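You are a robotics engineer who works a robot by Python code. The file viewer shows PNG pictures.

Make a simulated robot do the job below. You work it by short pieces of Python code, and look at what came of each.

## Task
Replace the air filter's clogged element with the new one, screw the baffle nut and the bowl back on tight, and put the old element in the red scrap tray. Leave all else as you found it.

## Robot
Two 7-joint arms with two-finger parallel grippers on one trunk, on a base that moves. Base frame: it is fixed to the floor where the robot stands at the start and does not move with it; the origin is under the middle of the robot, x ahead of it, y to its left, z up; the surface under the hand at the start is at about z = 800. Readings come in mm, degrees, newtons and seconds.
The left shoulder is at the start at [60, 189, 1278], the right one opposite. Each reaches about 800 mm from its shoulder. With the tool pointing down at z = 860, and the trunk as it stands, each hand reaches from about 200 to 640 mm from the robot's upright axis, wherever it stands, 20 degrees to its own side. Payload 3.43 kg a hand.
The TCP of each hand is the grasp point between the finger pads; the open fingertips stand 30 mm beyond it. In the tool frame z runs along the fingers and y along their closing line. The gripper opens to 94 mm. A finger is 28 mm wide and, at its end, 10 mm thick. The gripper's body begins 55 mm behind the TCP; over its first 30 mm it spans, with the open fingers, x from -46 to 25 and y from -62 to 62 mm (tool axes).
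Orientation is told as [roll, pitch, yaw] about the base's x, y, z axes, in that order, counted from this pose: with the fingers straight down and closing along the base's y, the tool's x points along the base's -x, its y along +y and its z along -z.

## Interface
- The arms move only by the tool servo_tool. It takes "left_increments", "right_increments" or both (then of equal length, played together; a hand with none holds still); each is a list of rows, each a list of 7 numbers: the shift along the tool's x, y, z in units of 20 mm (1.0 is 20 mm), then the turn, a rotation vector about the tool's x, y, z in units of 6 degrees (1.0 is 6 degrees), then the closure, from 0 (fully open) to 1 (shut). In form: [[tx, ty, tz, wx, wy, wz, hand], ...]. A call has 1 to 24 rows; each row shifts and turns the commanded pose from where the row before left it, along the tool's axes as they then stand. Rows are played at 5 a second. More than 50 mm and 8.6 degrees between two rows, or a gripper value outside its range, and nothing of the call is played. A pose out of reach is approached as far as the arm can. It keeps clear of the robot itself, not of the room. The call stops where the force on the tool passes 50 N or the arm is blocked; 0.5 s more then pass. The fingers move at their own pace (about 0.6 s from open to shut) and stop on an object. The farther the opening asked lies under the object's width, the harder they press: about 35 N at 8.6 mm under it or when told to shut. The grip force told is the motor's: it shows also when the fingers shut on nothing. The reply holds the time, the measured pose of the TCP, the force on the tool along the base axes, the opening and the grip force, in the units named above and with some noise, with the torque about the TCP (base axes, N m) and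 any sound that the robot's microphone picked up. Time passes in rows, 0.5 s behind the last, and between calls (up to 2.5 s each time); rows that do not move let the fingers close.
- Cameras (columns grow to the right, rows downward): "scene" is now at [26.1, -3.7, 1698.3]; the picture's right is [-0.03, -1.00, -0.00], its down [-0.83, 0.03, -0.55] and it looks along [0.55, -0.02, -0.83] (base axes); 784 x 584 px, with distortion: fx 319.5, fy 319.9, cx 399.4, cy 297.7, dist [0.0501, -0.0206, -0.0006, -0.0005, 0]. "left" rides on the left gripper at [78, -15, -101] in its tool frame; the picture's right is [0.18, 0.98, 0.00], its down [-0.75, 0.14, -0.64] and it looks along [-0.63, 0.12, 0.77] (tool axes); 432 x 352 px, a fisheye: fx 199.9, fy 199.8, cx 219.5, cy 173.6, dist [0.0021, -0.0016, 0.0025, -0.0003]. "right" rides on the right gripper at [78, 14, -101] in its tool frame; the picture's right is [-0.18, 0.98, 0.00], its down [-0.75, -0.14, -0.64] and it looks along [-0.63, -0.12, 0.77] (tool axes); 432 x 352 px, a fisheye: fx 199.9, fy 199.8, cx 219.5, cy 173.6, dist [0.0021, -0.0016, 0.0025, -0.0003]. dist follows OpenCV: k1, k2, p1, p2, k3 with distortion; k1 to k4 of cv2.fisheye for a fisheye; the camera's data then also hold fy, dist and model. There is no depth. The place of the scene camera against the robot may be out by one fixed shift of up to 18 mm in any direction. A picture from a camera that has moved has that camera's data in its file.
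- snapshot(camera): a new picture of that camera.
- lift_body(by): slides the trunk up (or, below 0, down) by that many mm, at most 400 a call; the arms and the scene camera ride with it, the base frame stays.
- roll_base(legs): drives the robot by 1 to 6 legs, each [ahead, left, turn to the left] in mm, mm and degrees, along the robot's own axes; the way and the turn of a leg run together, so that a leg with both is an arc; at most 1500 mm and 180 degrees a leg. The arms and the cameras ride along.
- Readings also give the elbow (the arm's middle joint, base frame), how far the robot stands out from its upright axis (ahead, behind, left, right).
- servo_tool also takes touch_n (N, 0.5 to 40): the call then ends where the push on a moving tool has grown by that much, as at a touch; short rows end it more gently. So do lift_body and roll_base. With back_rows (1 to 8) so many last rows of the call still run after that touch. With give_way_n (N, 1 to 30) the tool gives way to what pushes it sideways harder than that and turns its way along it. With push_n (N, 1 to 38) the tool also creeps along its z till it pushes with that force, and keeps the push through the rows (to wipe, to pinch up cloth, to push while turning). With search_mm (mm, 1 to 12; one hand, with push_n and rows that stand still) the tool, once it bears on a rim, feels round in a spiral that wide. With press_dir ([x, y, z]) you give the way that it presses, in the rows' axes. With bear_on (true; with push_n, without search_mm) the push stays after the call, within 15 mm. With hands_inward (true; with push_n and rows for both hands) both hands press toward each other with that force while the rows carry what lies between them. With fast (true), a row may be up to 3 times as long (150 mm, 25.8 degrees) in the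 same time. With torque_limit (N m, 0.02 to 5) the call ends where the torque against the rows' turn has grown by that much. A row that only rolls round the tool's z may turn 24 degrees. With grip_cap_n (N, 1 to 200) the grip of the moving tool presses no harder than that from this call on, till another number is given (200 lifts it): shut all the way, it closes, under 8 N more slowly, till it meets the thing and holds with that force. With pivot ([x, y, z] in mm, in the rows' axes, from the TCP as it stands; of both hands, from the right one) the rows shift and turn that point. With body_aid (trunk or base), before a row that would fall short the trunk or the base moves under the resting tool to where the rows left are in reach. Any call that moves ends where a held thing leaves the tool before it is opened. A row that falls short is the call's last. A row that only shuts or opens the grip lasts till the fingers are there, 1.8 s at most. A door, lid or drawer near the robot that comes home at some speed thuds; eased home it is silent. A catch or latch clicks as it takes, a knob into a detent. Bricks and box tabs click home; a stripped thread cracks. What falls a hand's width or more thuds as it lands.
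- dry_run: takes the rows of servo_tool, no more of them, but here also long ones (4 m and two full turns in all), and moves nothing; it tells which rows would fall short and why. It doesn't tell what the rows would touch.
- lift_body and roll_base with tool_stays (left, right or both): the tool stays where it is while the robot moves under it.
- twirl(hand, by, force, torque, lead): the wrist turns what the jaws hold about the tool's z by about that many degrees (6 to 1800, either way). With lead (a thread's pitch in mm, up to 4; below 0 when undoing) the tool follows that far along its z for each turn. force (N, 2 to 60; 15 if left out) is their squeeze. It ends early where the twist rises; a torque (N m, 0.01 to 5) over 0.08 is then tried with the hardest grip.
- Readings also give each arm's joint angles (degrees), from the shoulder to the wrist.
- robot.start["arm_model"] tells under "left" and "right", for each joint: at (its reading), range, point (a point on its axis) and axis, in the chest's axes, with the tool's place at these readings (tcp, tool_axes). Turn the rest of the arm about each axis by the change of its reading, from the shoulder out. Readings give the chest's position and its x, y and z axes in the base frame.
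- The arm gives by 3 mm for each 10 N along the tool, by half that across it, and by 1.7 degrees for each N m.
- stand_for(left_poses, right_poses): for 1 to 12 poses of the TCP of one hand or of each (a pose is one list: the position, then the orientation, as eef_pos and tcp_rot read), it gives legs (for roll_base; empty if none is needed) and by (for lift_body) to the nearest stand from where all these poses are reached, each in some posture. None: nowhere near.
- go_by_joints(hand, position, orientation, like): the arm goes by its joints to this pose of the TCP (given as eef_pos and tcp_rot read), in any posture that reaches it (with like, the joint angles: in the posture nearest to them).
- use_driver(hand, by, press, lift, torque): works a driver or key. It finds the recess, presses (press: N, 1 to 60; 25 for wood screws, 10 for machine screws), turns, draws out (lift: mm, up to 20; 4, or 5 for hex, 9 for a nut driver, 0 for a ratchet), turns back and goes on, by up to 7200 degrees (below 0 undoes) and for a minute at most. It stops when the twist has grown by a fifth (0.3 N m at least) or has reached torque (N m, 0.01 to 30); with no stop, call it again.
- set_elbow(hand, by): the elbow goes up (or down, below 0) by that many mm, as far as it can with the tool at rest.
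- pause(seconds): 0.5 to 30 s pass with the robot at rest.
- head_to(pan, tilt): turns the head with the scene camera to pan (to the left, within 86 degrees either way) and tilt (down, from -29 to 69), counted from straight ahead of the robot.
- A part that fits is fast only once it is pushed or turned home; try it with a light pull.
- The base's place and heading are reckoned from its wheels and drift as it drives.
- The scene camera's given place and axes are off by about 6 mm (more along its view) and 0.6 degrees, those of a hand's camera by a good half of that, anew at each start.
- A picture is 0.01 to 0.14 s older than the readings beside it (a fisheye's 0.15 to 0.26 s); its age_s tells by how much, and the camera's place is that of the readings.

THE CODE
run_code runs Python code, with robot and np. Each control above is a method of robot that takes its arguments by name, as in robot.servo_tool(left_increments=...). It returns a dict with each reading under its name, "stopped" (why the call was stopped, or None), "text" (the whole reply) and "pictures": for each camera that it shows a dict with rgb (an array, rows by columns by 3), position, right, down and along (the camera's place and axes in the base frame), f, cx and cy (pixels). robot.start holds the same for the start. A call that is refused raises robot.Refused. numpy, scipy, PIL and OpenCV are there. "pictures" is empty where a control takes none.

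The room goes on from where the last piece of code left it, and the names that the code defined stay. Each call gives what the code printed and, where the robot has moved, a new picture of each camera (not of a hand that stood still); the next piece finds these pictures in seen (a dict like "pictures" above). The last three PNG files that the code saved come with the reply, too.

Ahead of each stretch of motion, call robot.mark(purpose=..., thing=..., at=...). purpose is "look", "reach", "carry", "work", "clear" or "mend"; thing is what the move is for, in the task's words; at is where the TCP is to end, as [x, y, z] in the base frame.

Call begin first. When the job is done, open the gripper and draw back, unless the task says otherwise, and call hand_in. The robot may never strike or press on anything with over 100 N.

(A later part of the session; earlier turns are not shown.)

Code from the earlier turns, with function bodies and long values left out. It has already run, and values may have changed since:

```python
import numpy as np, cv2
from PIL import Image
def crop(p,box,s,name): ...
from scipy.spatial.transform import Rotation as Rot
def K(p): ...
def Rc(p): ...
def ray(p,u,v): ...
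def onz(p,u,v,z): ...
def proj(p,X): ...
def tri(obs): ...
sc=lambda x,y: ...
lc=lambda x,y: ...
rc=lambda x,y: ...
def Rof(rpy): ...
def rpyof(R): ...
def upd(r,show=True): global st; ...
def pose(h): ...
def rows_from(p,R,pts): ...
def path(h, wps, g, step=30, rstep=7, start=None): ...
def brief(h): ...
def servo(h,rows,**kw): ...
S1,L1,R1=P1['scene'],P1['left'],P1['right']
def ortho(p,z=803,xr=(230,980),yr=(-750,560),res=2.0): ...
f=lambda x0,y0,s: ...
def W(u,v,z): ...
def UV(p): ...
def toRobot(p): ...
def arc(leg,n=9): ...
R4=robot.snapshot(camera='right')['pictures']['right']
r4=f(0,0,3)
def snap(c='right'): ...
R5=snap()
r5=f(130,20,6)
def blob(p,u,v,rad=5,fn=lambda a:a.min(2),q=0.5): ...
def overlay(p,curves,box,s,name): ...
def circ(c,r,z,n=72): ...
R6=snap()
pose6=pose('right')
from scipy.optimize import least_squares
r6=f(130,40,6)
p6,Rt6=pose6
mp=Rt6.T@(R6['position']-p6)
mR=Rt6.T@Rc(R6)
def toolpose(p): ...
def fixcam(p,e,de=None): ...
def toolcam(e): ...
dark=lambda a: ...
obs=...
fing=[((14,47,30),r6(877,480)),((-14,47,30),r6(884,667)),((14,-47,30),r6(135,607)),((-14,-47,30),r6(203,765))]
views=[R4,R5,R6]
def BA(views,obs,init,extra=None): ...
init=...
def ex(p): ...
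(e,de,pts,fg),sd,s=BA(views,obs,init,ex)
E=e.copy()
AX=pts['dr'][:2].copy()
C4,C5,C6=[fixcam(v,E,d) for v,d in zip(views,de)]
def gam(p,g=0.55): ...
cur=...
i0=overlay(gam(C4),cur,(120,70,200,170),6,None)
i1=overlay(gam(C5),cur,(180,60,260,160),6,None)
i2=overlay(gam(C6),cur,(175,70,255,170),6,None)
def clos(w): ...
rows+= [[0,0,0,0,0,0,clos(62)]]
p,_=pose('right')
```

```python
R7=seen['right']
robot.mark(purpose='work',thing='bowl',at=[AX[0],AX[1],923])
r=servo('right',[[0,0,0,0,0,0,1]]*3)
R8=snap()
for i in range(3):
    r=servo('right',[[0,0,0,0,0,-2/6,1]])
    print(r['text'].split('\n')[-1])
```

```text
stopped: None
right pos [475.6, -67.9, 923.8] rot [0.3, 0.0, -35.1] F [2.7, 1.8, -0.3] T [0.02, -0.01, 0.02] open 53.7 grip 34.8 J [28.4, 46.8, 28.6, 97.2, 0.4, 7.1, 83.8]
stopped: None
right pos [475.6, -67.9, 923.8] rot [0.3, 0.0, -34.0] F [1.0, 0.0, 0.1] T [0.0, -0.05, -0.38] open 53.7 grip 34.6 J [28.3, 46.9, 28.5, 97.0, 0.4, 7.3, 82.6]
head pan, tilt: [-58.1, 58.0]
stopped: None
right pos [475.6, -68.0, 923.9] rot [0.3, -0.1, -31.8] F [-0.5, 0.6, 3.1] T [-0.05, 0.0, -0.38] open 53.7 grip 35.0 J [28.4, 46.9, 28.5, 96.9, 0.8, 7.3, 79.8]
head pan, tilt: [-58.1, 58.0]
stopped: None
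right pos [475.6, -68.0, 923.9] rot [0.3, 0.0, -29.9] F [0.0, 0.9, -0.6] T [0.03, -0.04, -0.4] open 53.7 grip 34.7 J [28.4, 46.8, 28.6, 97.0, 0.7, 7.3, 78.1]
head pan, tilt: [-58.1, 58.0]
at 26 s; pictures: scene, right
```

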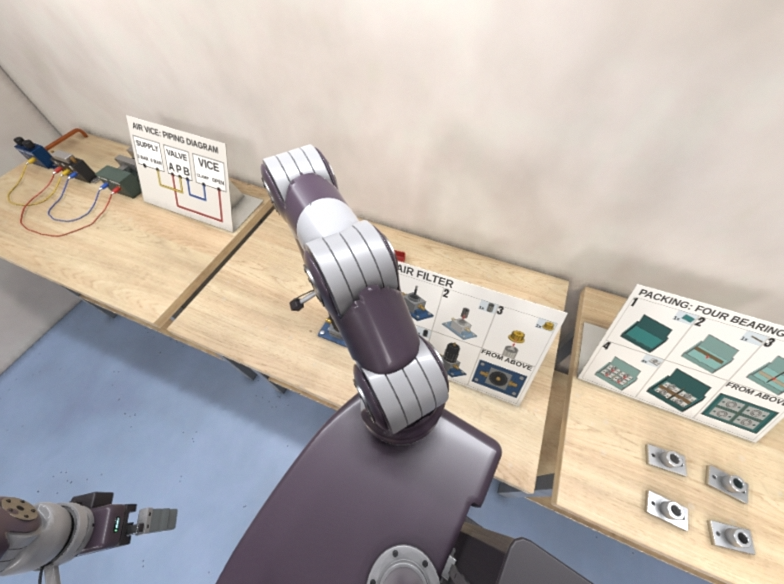

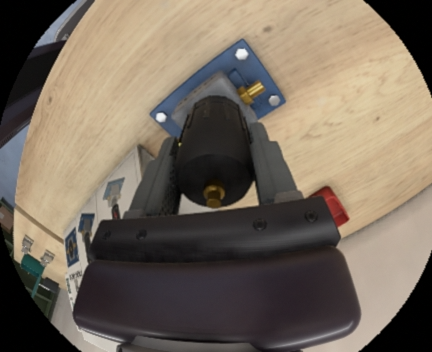

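```python
r=servo('right',[[0,0,0,0,0,-10/6,1]]*4)
R9=snap()
def strip(ps,box,s,name,g=.55):
    Image.fromarray(np.hstack([np.array(Image.fromarray(gam(p,g)['rgb']).crop(box).resize(((box[2]-box[0])*s,(box[3]-box[1])*s),Image.BICUBIC)) for p in ps])).save(name)
strip([R8,R9],(160,80,280,215),6,'a.png',.45)
```

```text
stopped: None
right pos [475.6, -68.2, 924.1] rot [0.3, -0.1, 11.1] F [0.6, -2.1, 2.5] T [0.01, -0.06, -0.06] open 53.7 grip 34.5 J [28.4, 46.3, 29.6, 96.0, 1.6, 7.9, 36.2]
at 27 s; pictures: scene, right, a.png
```

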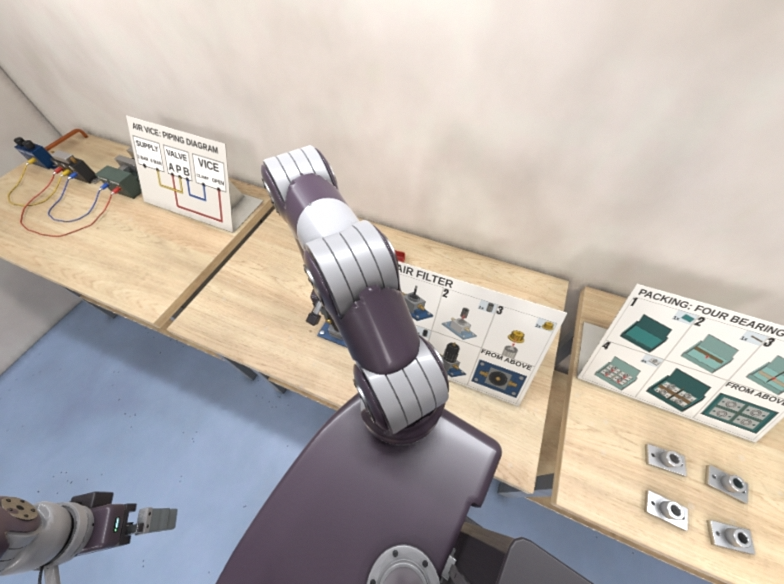

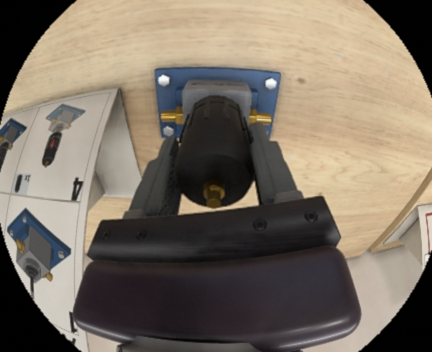

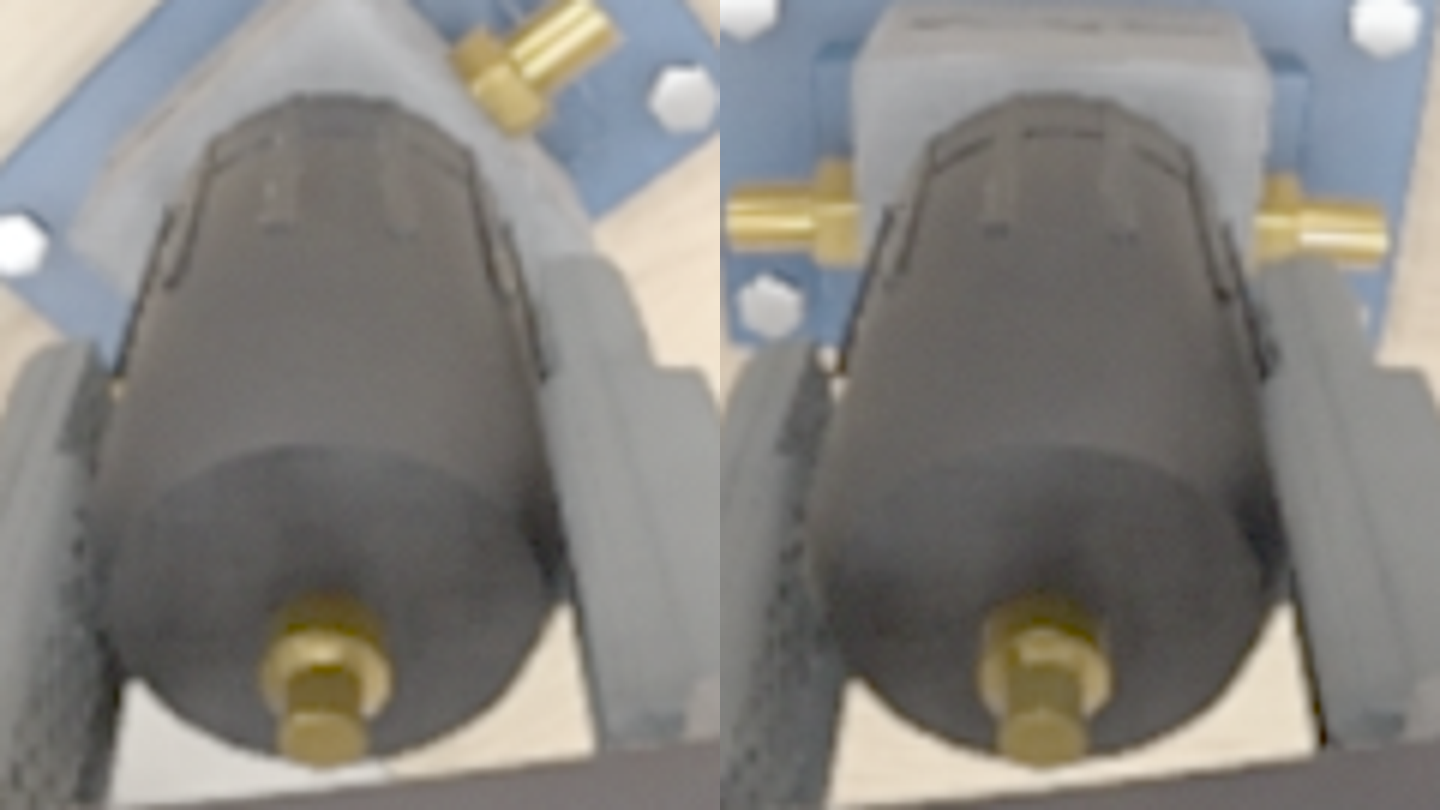

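```python
turnB=46
r=servo('right',[[0,0,-0.1/20,0,0,-20/6,1]]*8+[[0,0,0,0,0,0,1]]*3); turnB+=160
print(r['text'])
```

```text
stopped: None
right pos [476.2, -68.1, 924.0] rot [0.2, -0.1, 171.2] F [1.8, -3.0, 2.8] T [-0.34, 0.1, -0.04] open 53.7 grip 34.5 J [28.3, 44.5, 32.8, 93.5, -0.5, 9.3, -121.7]
clock: 29.2
left_eef_pos: [-48.3, 15.9, 1076.0]
left_tcp_rot: [0.1, -0.4, 31.2]
left_contact_force: [0.4, -0.5, 0.9]
left_mean force: [-0.14, -0.16, 0.32]
left_ft_torque: [0.01, 0.0, -0.03]
left_opening: 94.0
left_finger_force: 0.0
left_joint angles: [-2.6, 9.4, 32.7, 120.0, 0.9, 17.7, -44.3]
left_elbow: [-81.5, -99.6, 1529.2]
right_eef_pos: [476.2, -68.1, 924.0]
right_tcp_rot: [0.2, -0.1, 171.2]
right_contact_force: [1.8, -3.0, 2.8]
right_mean force: [2.08, -3.01, 3.39]
right_ft_torque: [-0.34, 0.1, -0.04]
right_opening: 53.7
right_finger_force: 34.5
right_joint angles: [28.3, 44.5, 32.8, 93.5, -0.5, 9.3, -121.7]
right_elbow: [425.3, -124.4, 1391.0]
right joints allow a turn about the tool's z of: [290.0, -50.0]
trunk travel left (down, up): [-850.0, 140.0]
robot x, y, heading: [47.2, -352.5, 77.4]
stands out: [420.0, 262.0, 267.0, 461.0]
chest position: [49.1, -349.0, 1276.8]
chest axes: [[0.2198, 0.9755, -0.0009], [-0.9755, 0.2198, 0.0009], [0.0011, 0.0007, 1.0]]
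head pan, tilt: [-58.1, 58.0]
at 29 s; pictures: scene, right
```

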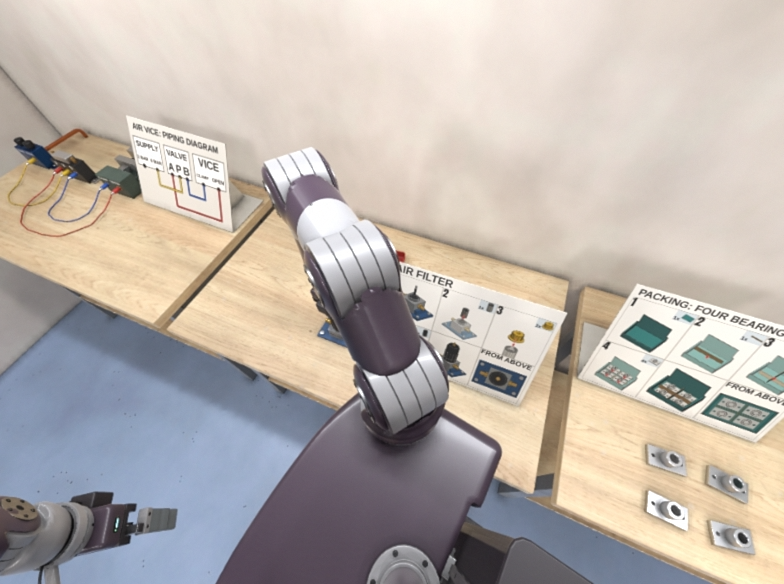

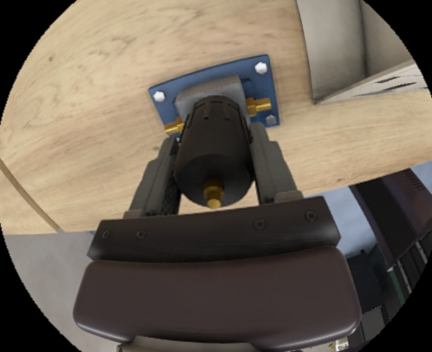

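```python
r=upd(robot.twirl(hand='right',by=-1080,force=20,lead=-2.5))
```

```text
clock: 95.5
left_eef_pos: [-48.5, 16.1, 1075.9]
left_tcp_rot: [0.0, -0.4, 31.2]
left_contact_force: [0.0, -0.2, 0.0]
left_mean force: [-0.05, 0.21, -0.02]
left_ft_torque: [-0.02, -0.01, 0.01]
left_opening: 94.0
left_finger_force: 0.0
left_joint angles: [-2.6, 9.3, 32.7, 120.1, 0.8, 17.6, -44.3]
left_elbow: [-81.5, -99.6, 1529.2]
right_eef_pos: [474.9, -67.6, 930.4]
right_tcp_rot: [0.7, 0.0, -157.8]
right_contact_force: [0.0, 0.2, -1.4]
right_mean force: [0.0, -0.12, -0.28]
right_ft_torque: [0.02, 0.0, -0.01]
right_opening: 69.3
right_finger_force: 0.0
right_joint angles: [27.8, 38.7, 41.8, 87.8, -3.6, 12.0, -149.1]
right_elbow: [414.4, -135.5, 1393.1]
trunk travel left (down, up): [-850.0, 140.0]
robot x, y, heading: [47.2, -352.5, 77.4]
stands out: [424.0, 262.0, 267.0, 452.0]
chest position: [48.9, -347.5, 1276.9]
chest axes: [[0.2198, 0.9755, -0.0014], [-0.9755, 0.2198, 0.0006], [0.0009, 0.0012, 1.0]]
head pan, tilt: [-58.1, 58.0]
fingers rolled: -930.0
strokes: 6
at 96 s; pictures: scene, right
```

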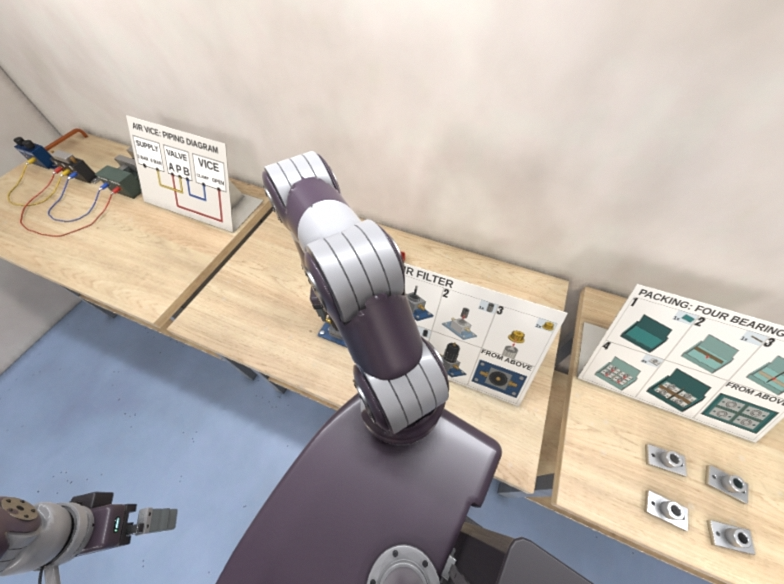

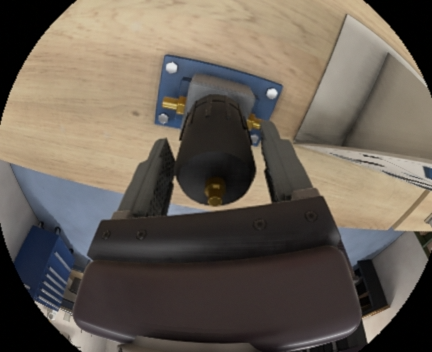

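```python
turnB+=930
R10=seen['right']; pose10=pose('right')
strip([R7,R10],(160,80,280,215),6,'a.png',.45)
def zon(p,u,v,ax=None):
    ax=AX if ax is None else ax
    d=ray(p,u,v); o=p['position']; t=np.dot(ax-o[:2],d[:2])/np.dot(d[:2],d[:2]); return o+t*d
gold=lambda a:a[...,0]-a[...,2]
for p in (R7,R8,R10):
    C=fixcam(p,E); b=blob(p,214,193,11,gold,.5); print(b,zon(C,*b),toolpose(p)[0])
    a=p['rgb'].astype(float).sum(2)[88:105,214:222].mean(1); i=np.argmin(np.diff(a)); print(88+i+.5,a.round(0))
```

```text
(np.float64(214.16119402985075), np.float64(193.57910447761193)) [475.76 -67.67 945.99] [475.56 -67.95 923.81]
94.5 [302. 293. 284. 273. 266. 263. 242. 148. 102. 109. 116. 116. 108.  98.
 108. 113. 113.]
(np.float64(214.2), np.float64(194.125)) [475.56 -67.85 945.31] [475.52 -68.07 922.72]
95.5 [346. 336. 324. 314. 304. 302. 295. 220. 139. 115. 124. 129. 127. 122.
 119. 130. 132.]
(np.float64(213.4360655737705), np.float64(193.4360655737705)) [475.57 -67.36 952.31] [475.57 -67.8  930.25]
93.5 [272. 276. 274. 266. 261. 255. 196. 149. 138. 142. 140. 122.  90.  86.
 126. 127. 122.]
at 96 s; pictures: a.png
```

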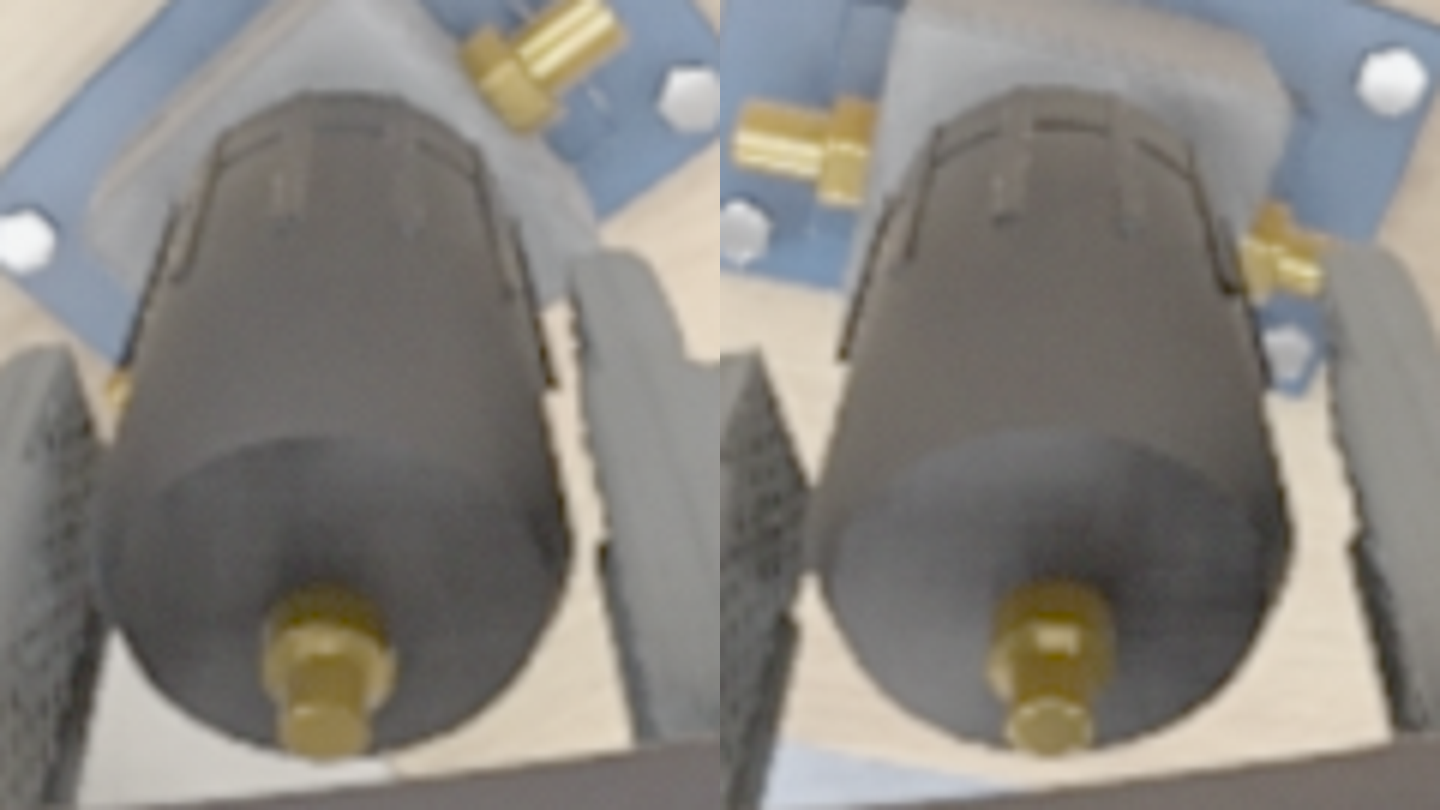

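```python
r=upd(robot.twirl(hand='right',by=-720,force=20,lead=-2.0),False)
print(r['stopped']); brief('right'); print(r['text'].split('head pan')[1])
```

```text
it has come off its thread and is still held
right pos [475.1, -67.5, 936.7] rot [1.0, 0.2, -157.8] F [-0.3, 0.2, -0.2] T [-0.05, 0.01, -0.01] open 54.4 grip 20.5 J [27.7, 39.2, 38.7, 90.4, -4.8, 11.9, -147.7]
, tilt: [-58.1, 58.0]
fingers rolled: -360.0
strokes: 3
stopped: it has come off its thread and is still held
at 123 s; pictures: scene, right
```

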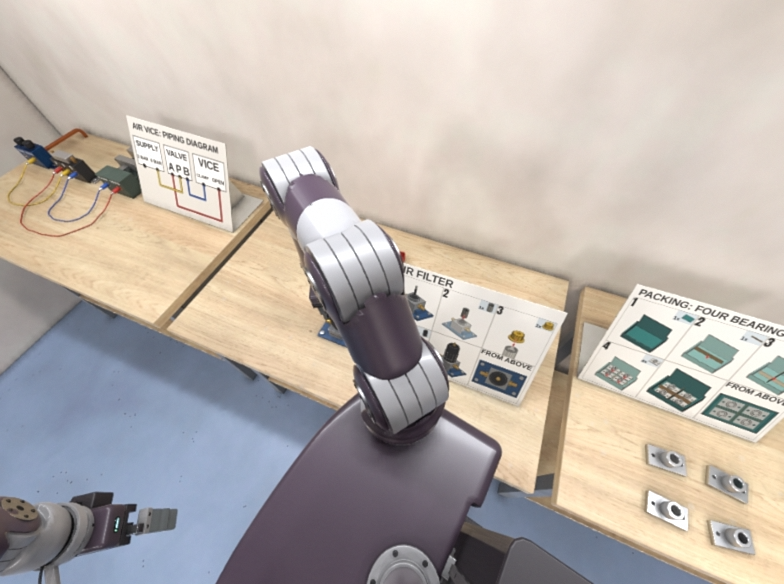

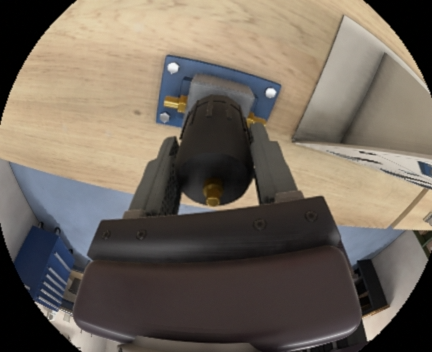

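```python
turnB+=360; poseBoff=pose('right'); RBoff=seen['right']
BOWL=W(400,80,0)
robot.mark(purpose='carry',thing='bowl',at=[BOWL[0],BOWL[1],882])
p,R=pose('right')
rows=rows_from(p,R,[(p+[0,0,dz],R,1) for dz in (8,20,35,50,65,80,95,105)])
r=servo('right',rows,touch_n=10)
RB1=snap(); crop(gam(RB1),(130,20,320,220),5,'a.png')
```

```text
stopped: None
right pos [477.0, -66.5, 1042.2] rot [1.1, 0.1, -157.9] F [0.1, -1.2, -1.2] T [-0.01, 0.01, -0.03] open 54.2 grip 33.8 J [27.8, 23.0, 33.4, 100.3, -2.5, 23.7, -150.3]
at 128 s; pictures: scene, right, a.png
```

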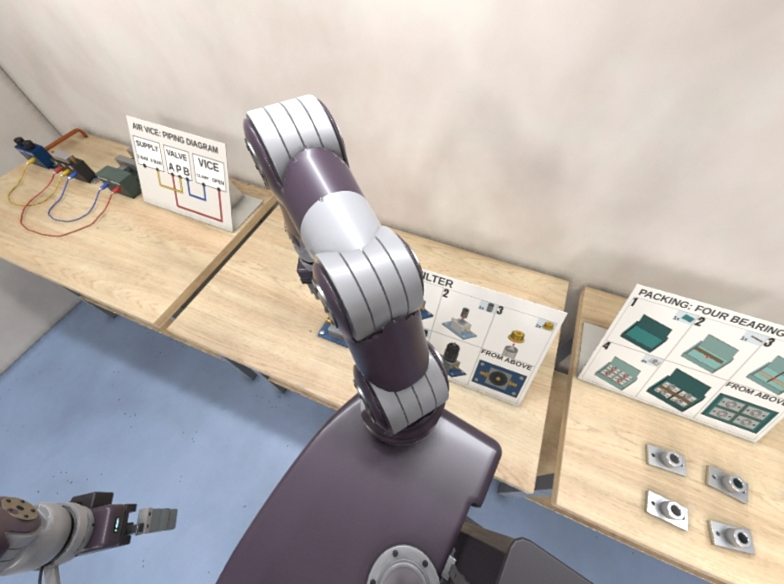

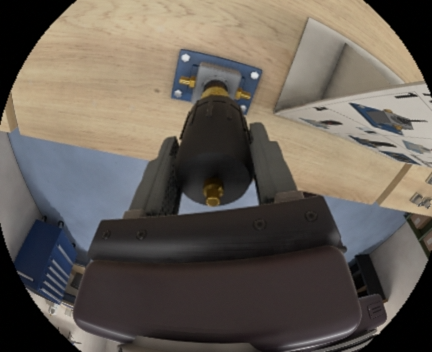

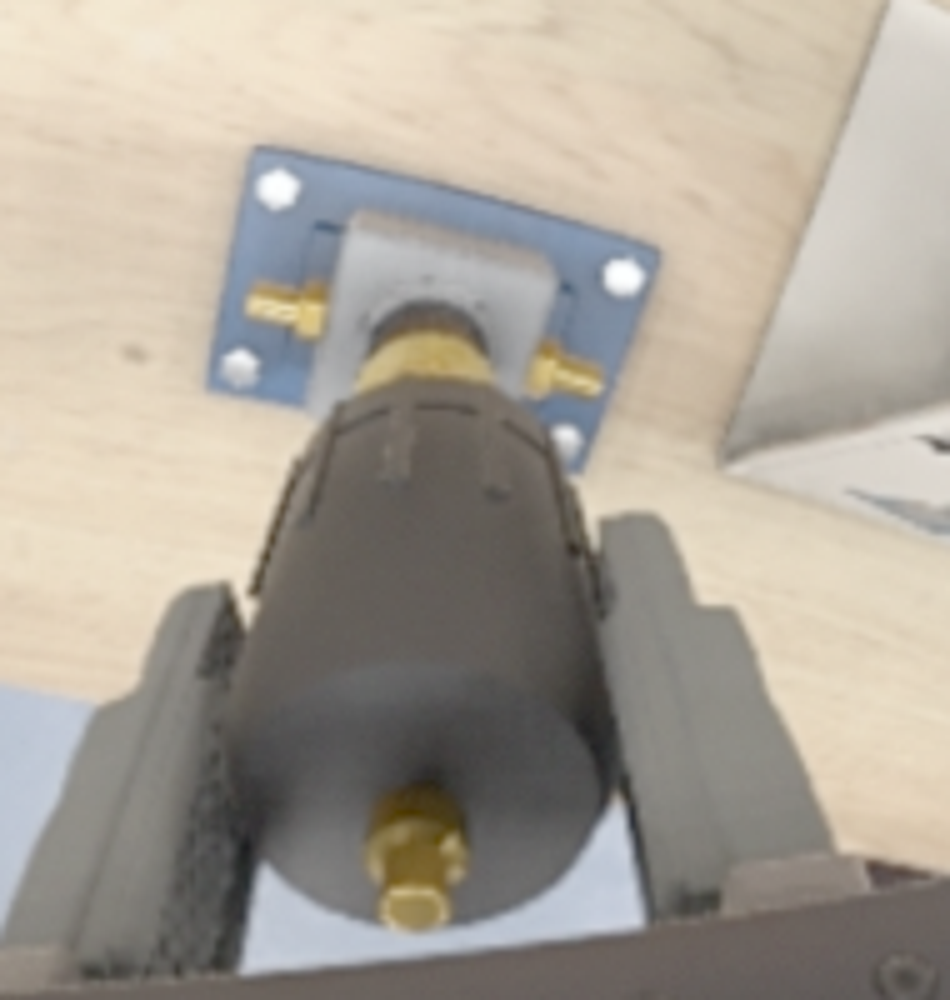

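```python
p,R=pose('right')
mid=p+(np.r_[BOWL[:2],p[2]]-p)*0.55
rows=path('right',[(mid+[0,0,-6],[0.5,0,-158]),([BOWL[0],BOWL[1],975],[0,0,-158]),([BOWL[0],BOWL[1],897],[0,0,-158],1,27)],1,step=30)
r=servo('right',rows)
RB2=snap()
r=servo('right',[[0,0,3/20,0,0,0,1]]*12,touch_n=4)
RB3=snap(); crop(gam(RB3),(130,20,320,220),5,'a.png')
```

```text
stopped: None
right pos [403.5, 51.0, 899.7] rot [0.0, 0.1, -158.0] F [-0.8, -0.1, 2.7] T [0.02, 0.01, 0.0] open 50.4 grip 34.8 J [9.7, 54.1, 31.9, 74.4, -0.3, 19.4, -134.1]
stopped: stopped in row 4 (right hand): the force on the tool changed by as much as was asked; the commanded pose now lies on the row's line, as far along as the tool got
right pos [403.6, 50.8, 894.2] rot [0.0, 0.1, -157.9] F [0.2, 0.5, 0.2] T [0.02, -0.01, -0.01] open 51.0 grip 34.4 J [9.7, 55.0, 31.9, 73.8, -0.3, 19.1, -134.2]
at 132 s; pictures: scene, right, a.png
```

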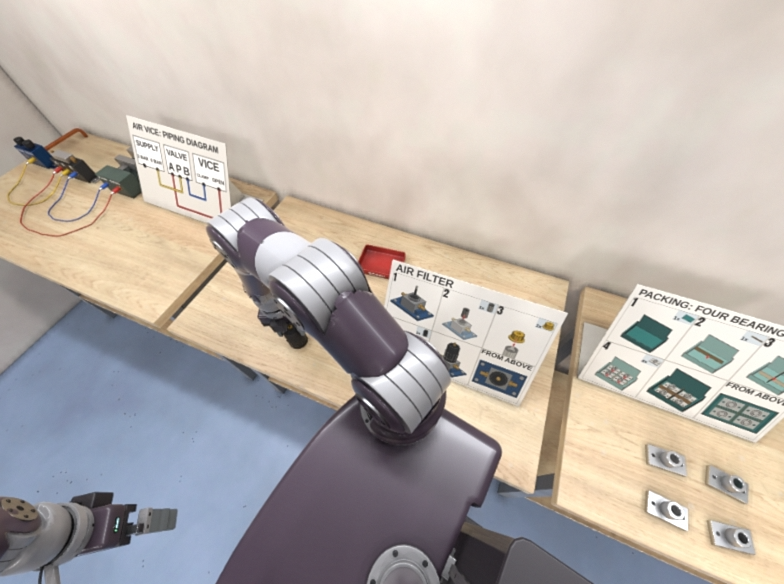

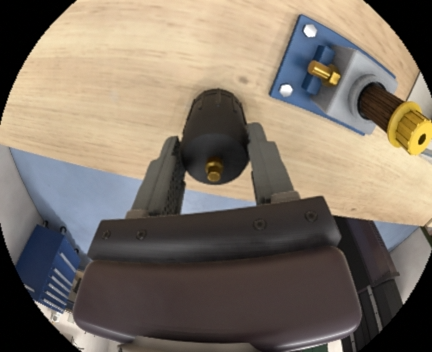

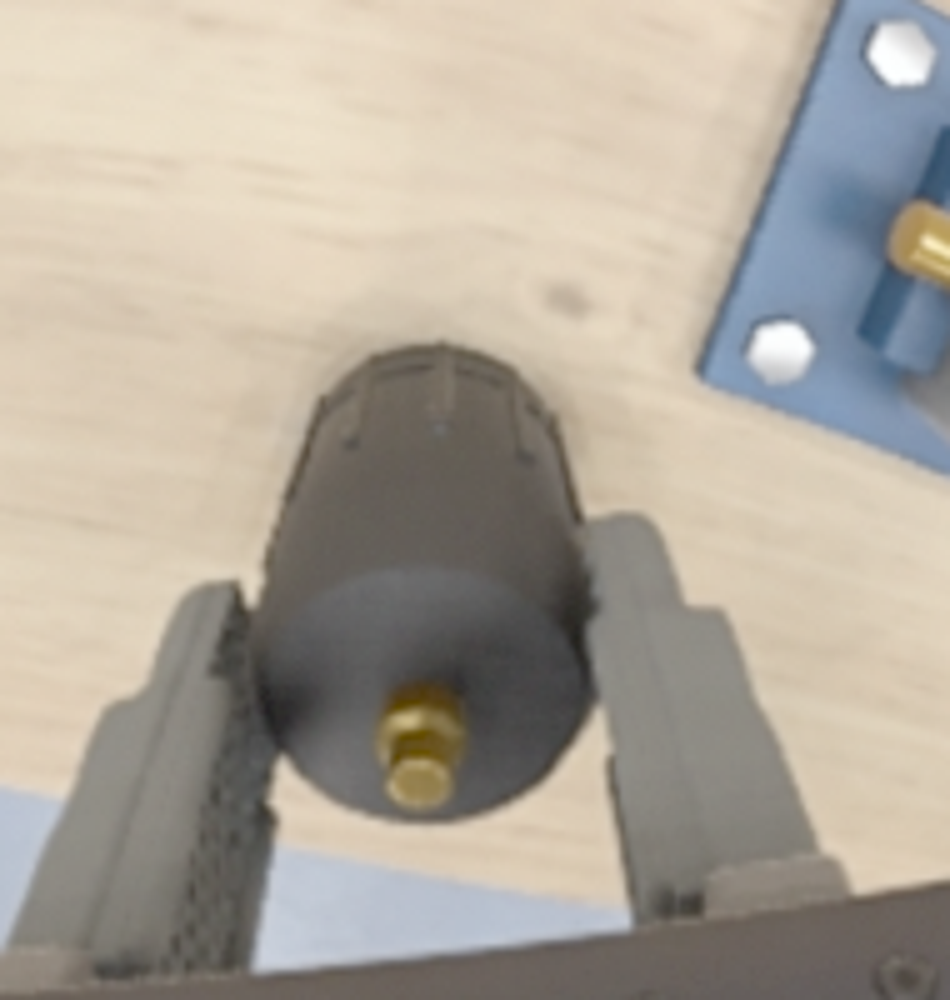

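```python
p,R=pose('right')
for q in (RB2,RB3):
    C=fixcam(q,E); t=toolpose(q)[0]; b=blob(q,214,170,13,gold,.5); print(t,b,zon(C,*b,ax=t[:2]))
C=fixcam(RB3,E); print('tip',zon(C,*f(130,20,5)(417,781),ax=p[:2]))
cur=[(circ(p,26.5,799),(0,255,255)),(circ(p,3.5,903,12),(255,0,0)),(circ(p,25,872),(0,255,0))]
i0=overlay(gam(fixcam(RB2,E)),cur,(160,70,280,200),6,None); i1=overlay(gam(C),cur,(160,70,280,200),6,None)
Image.fromarray(np.hstack([i0,i1])).save('a.png')
crop(gam(RB3,.8),(260,0,432,180),6,'b.png')
print(r['text'])
```

```text
[403.48  52.39 897.78] (np.float64(213.33532934131736), np.float64(170.562874251497)) [403.38  53.05 899.4 ]
[403.58  50.26 894.59] (np.float64(213.152466367713), np.float64(170.32286995515696)) [403.46  51.04 895.97]
tip [403.56  51.08 901.37]
clock: 132.0
left_eef_pos: [-49.0, 16.8, 1075.7]
left_tcp_rot: [0.0, -0.4, 31.2]
left_contact_force: [-0.5, 0.5, -0.4]
left_ft_torque: [0.02, 0.01, -0.02]
left_opening: 94.0
left_finger_force: 0.0
left_joint angles: [-2.6, 9.2, 32.7, 120.2, 0.8, 17.6, -44.3]
left_elbow: [-83.3, -99.9, 1530.6]
right_eef_pos: [403.6, 50.8, 894.2]
right_tcp_rot: [0.0, 0.1, -157.9]
right_contact_force: [0.2, 0.5, 0.2]
right_ft_torque: [0.02, -0.01, -0.01]
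right_opening: 51.0
right_finger_force: 34.4
right_joint angles: [9.7, 55.0, 31.9, 73.8, -0.3, 19.1, -134.2]
right_elbow: [356.4, -63.0, 1341.1]
right joints allow a turn about the tool's z of: [300.0, -30.0]
trunk travel left (down, up): [-850.0, 140.0]
robot x, y, heading: [47.2, -352.5, 77.4]
stands out: [523.0, 262.0, 267.0, 357.0]
chest position: [48.6, -347.0, 1276.8]
chest axes: [[0.2198, 0.9755, -0.0018], [-0.9755, 0.2198, 0.0003], [0.0007, 0.0016, 1.0]]
head pan, tilt: [-58.1, 58.0]
stopped in row 4 (right hand): the force on the tool changed by as much as was asked; the commanded pose now lies on the row's line, as far along as the tool got
at 132 s; pictures: a.png, b.png
```

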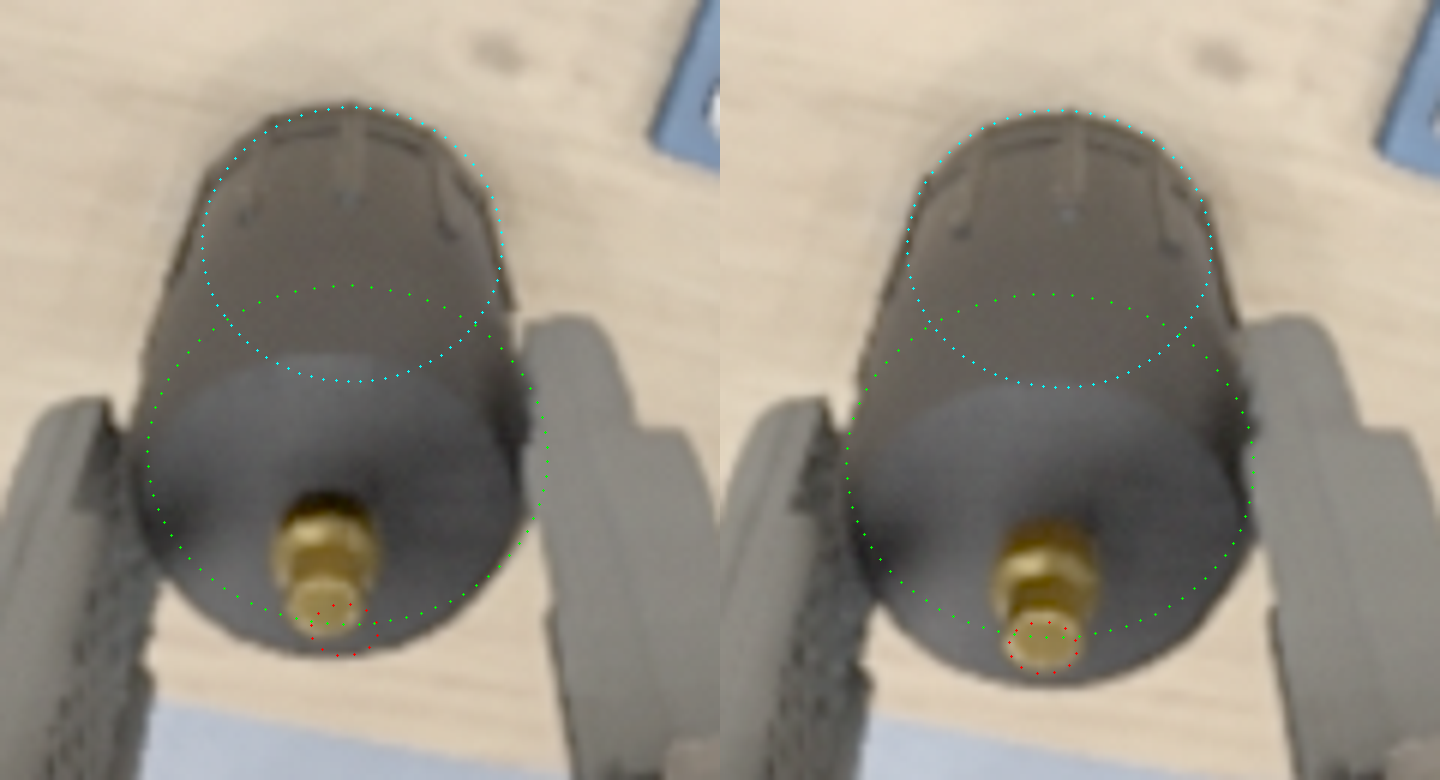

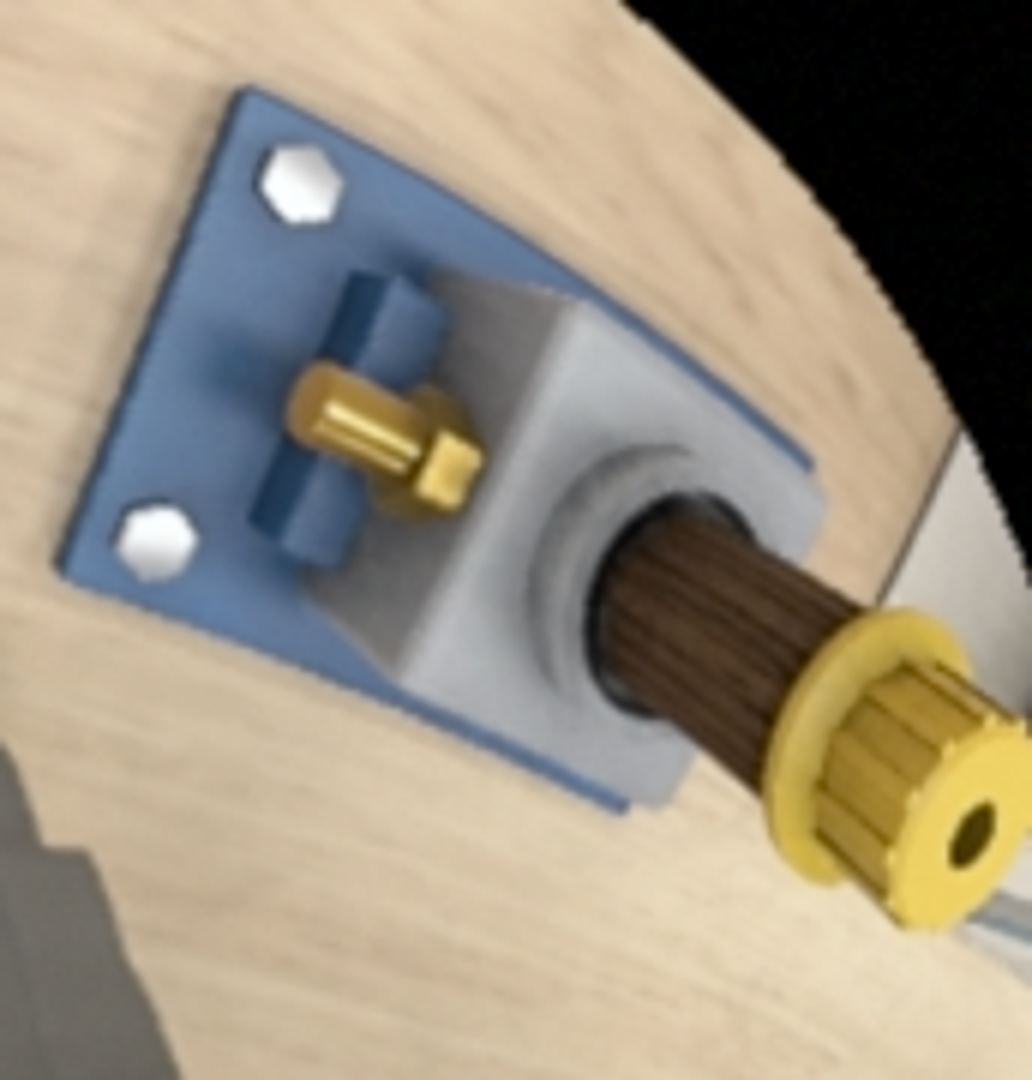

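```python
BOWLP=np.array([403.5,51.0]); 
rb=f(260,0,6); C=fixcam(RB3,E)
print('nut top',zon(C,*rb(972,835)))
cur=[(circ(AX,14,920),(255,0,0)),(circ(AX,14,903),(255,0,255)),(circ(AX,19,900),(0,255,0)),(circ(AX,14,857),(0,255,255)),(circ(AX,21,849),(0,0,255))]
overlay(gam(C,.8),cur,(330,50,432,170),9,'a.png');
```

```text
nut top [475.55 -67.77 920.55]
at 132 s; pictures: a.png
```

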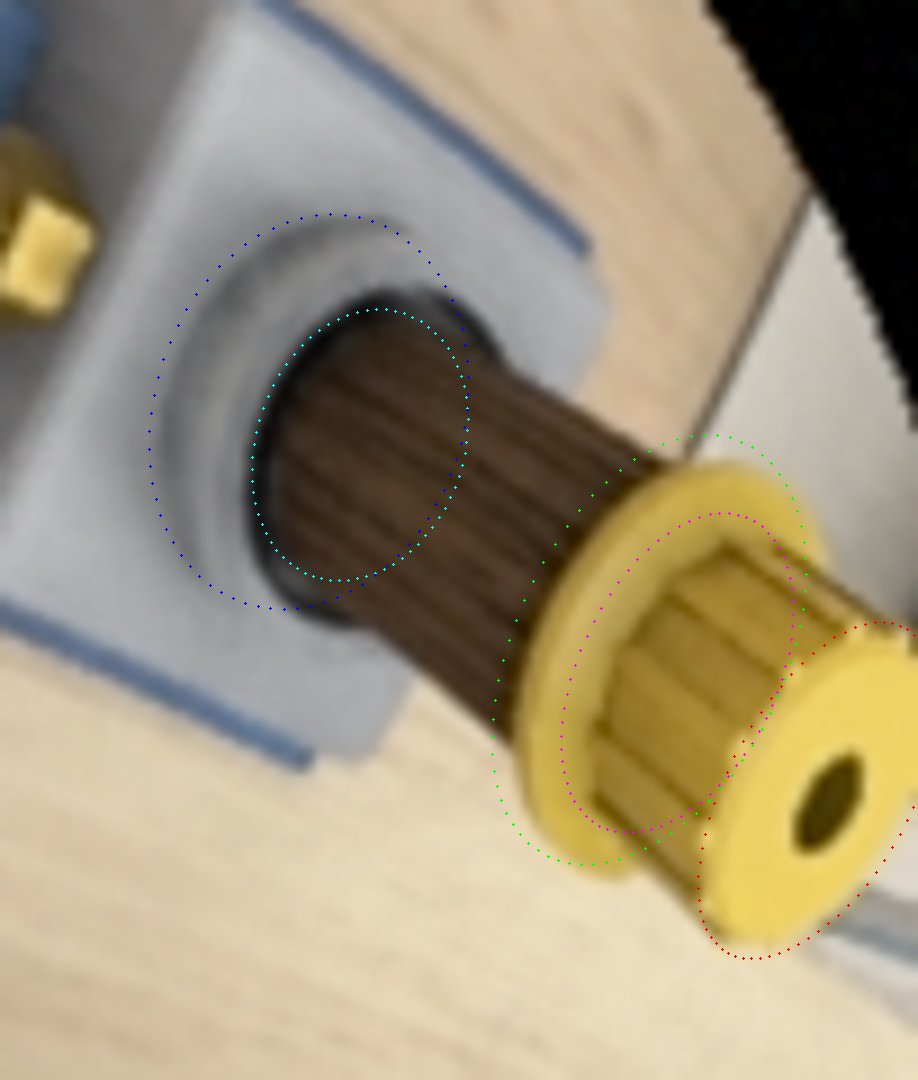

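```python
robot.mark(purpose='clear',thing='bowl',at=[403.5,51,940])
p,R=pose('right')
rows=[[0,0,0,0,0,0,clos(74)]]*2+rows_from(p,R,[(p+[0,0,dz],R,clos(74)) for dz in (15,40,60)])
r=servo('right',rows)
RB4=snap()
robot.mark(purpose='reach',thing='baffle nut',at=[AX[0],AX[1],938])
rows=path('right',[([420,25,975],[0,0,165]),([AX[0],AX[1],972],[0,0,62],clos(50))],clos(74),rstep=8.4)
print(len(rows)); r=servo('right',rows)
RN1=snap(); crop(gam(RN1,.8),(170,70,270,170),10,'a.png')
```

```text
stopped: None
right pos [401.9, 50.2, 953.4] rot [-0.1, 0.1, -158.0] F [0.0, 0.6, 1.3] T [0.01, 0.0, 0.02] open 73.9 grip 0.0 J [9.7, 44.6, 31.7, 80.7, -0.2, 22.7, -134.3]
18
stopped: None
right pos [475.9, -68.1, 972.7] rot [0.1, 0.0, 61.9] F [0.2, -0.7, -0.4] T [0.02, 0.01, 0.02] open 50.0 grip 0.0 J [28.5, 32.7, 38.1, 94.4, 0.5, 14.7, -13.6]
at 138 s; pictures: scene, right, a.png
```

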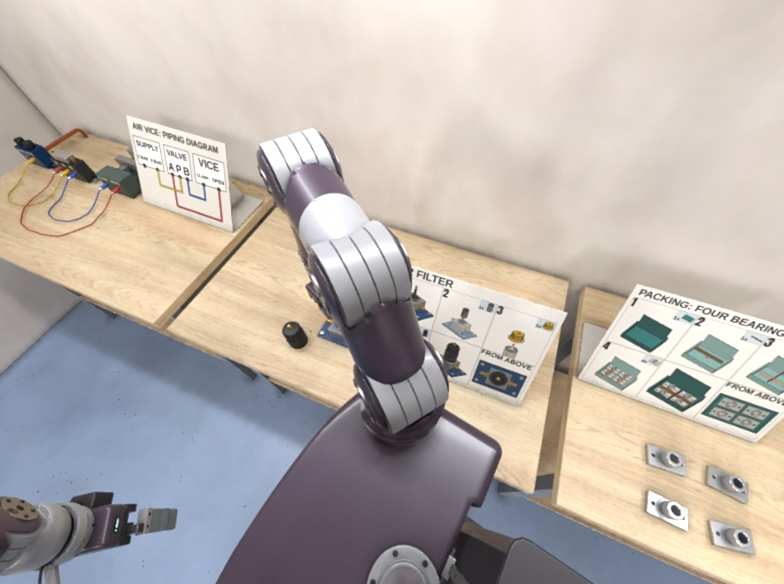

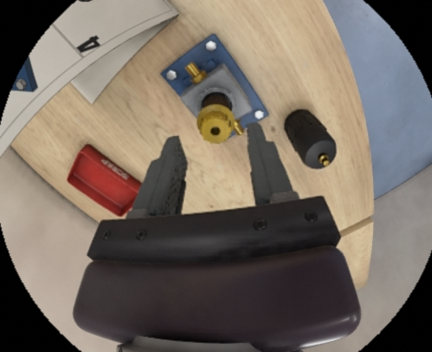

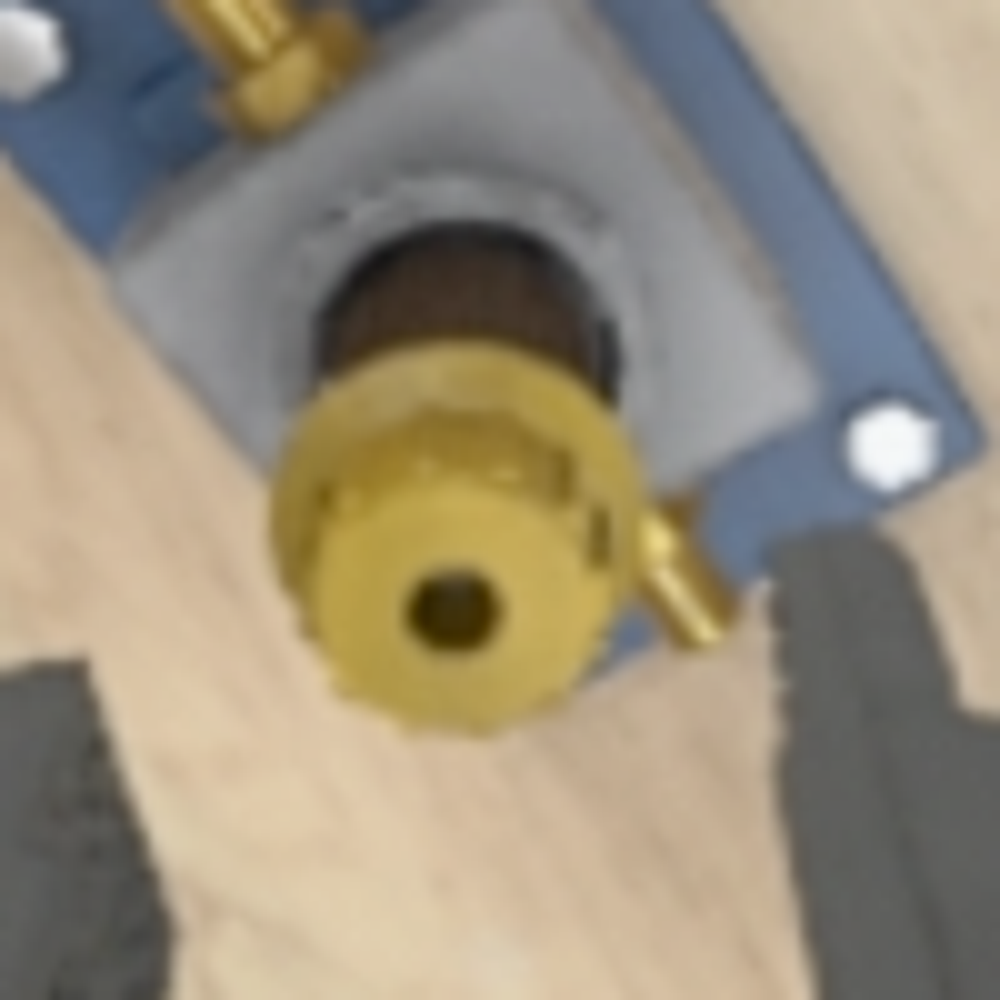

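```python
C=fixcam(RN1,E); print('nut top',tri([(C,*blob(RN1,215,131,7,dark)),(fixcam(RB3,E),*rb(972,835))]))
print('bowl tip',tri([(C,*blob(RN1,326,162,4,gold)),(fixcam(RB3,E),*f(130,20,5)(417,781))]))
rows=path('right',[([AX[0],AX[1],948],[0,0,62],clos(42),14),([AX[0],AX[1],939],None,clos(40),9)],clos(50))
r=servo('right',rows+[[0,0,0,0,0,0,clos(40)]])
RN2=snap(); C=fixcam(RN2,E)
cur=[(circ(AX,13,920.5),(255,0,0)),(circ(AX,13,906),(255,0,255)),(circ(AX,18.5,906),(0,255,0))]
Image.fromarray(np.hstack([overlay(gam(C,.8),c_,(180,105,255,180),10,None) for c_ in ([],cur)])).save('a.png')
def topview(p,c,z,half=22,res=0.06):
    g=np.arange(-half,half,res); X,Y=np.meshgrid(-g,-g,indexing='ij')
    uv=proj(p,np.c_[X.ravel()+c[0],Y.ravel()+c[1],np.full(X.size,z)]).reshape(*X.shape,2).astype(np.float32)
    return cv2.remap(p['rgb'],uv[...,0],uv[...,1],cv2.INTER_CUBIC)
Image.fromarray(topview(C,AX,920.5)).save('b.png')
```

```text
nut top (array([476.14, -68.57, 920.33]), [array([ 0.6, -0.4]), array([ 0.7, -0.6])])
bowl tip (array([404.1 ,  50.58, 900.56]), [array([0.8, 0.2]), array([ 1. , -1.4])])
stopped: None
right pos [476.6, -68.8, 938.5] rot [0.0, 0.2, 62.4] F [-1.2, 0.7, 1.0] T [-0.03, -0.04, 0.05] open 39.9 grip 0.0 J [28.5, 38.5, 39.2, 90.5, -0.3, 11.9, -13.3]
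at 139 s; pictures: scene, right, a.png, b.png
```

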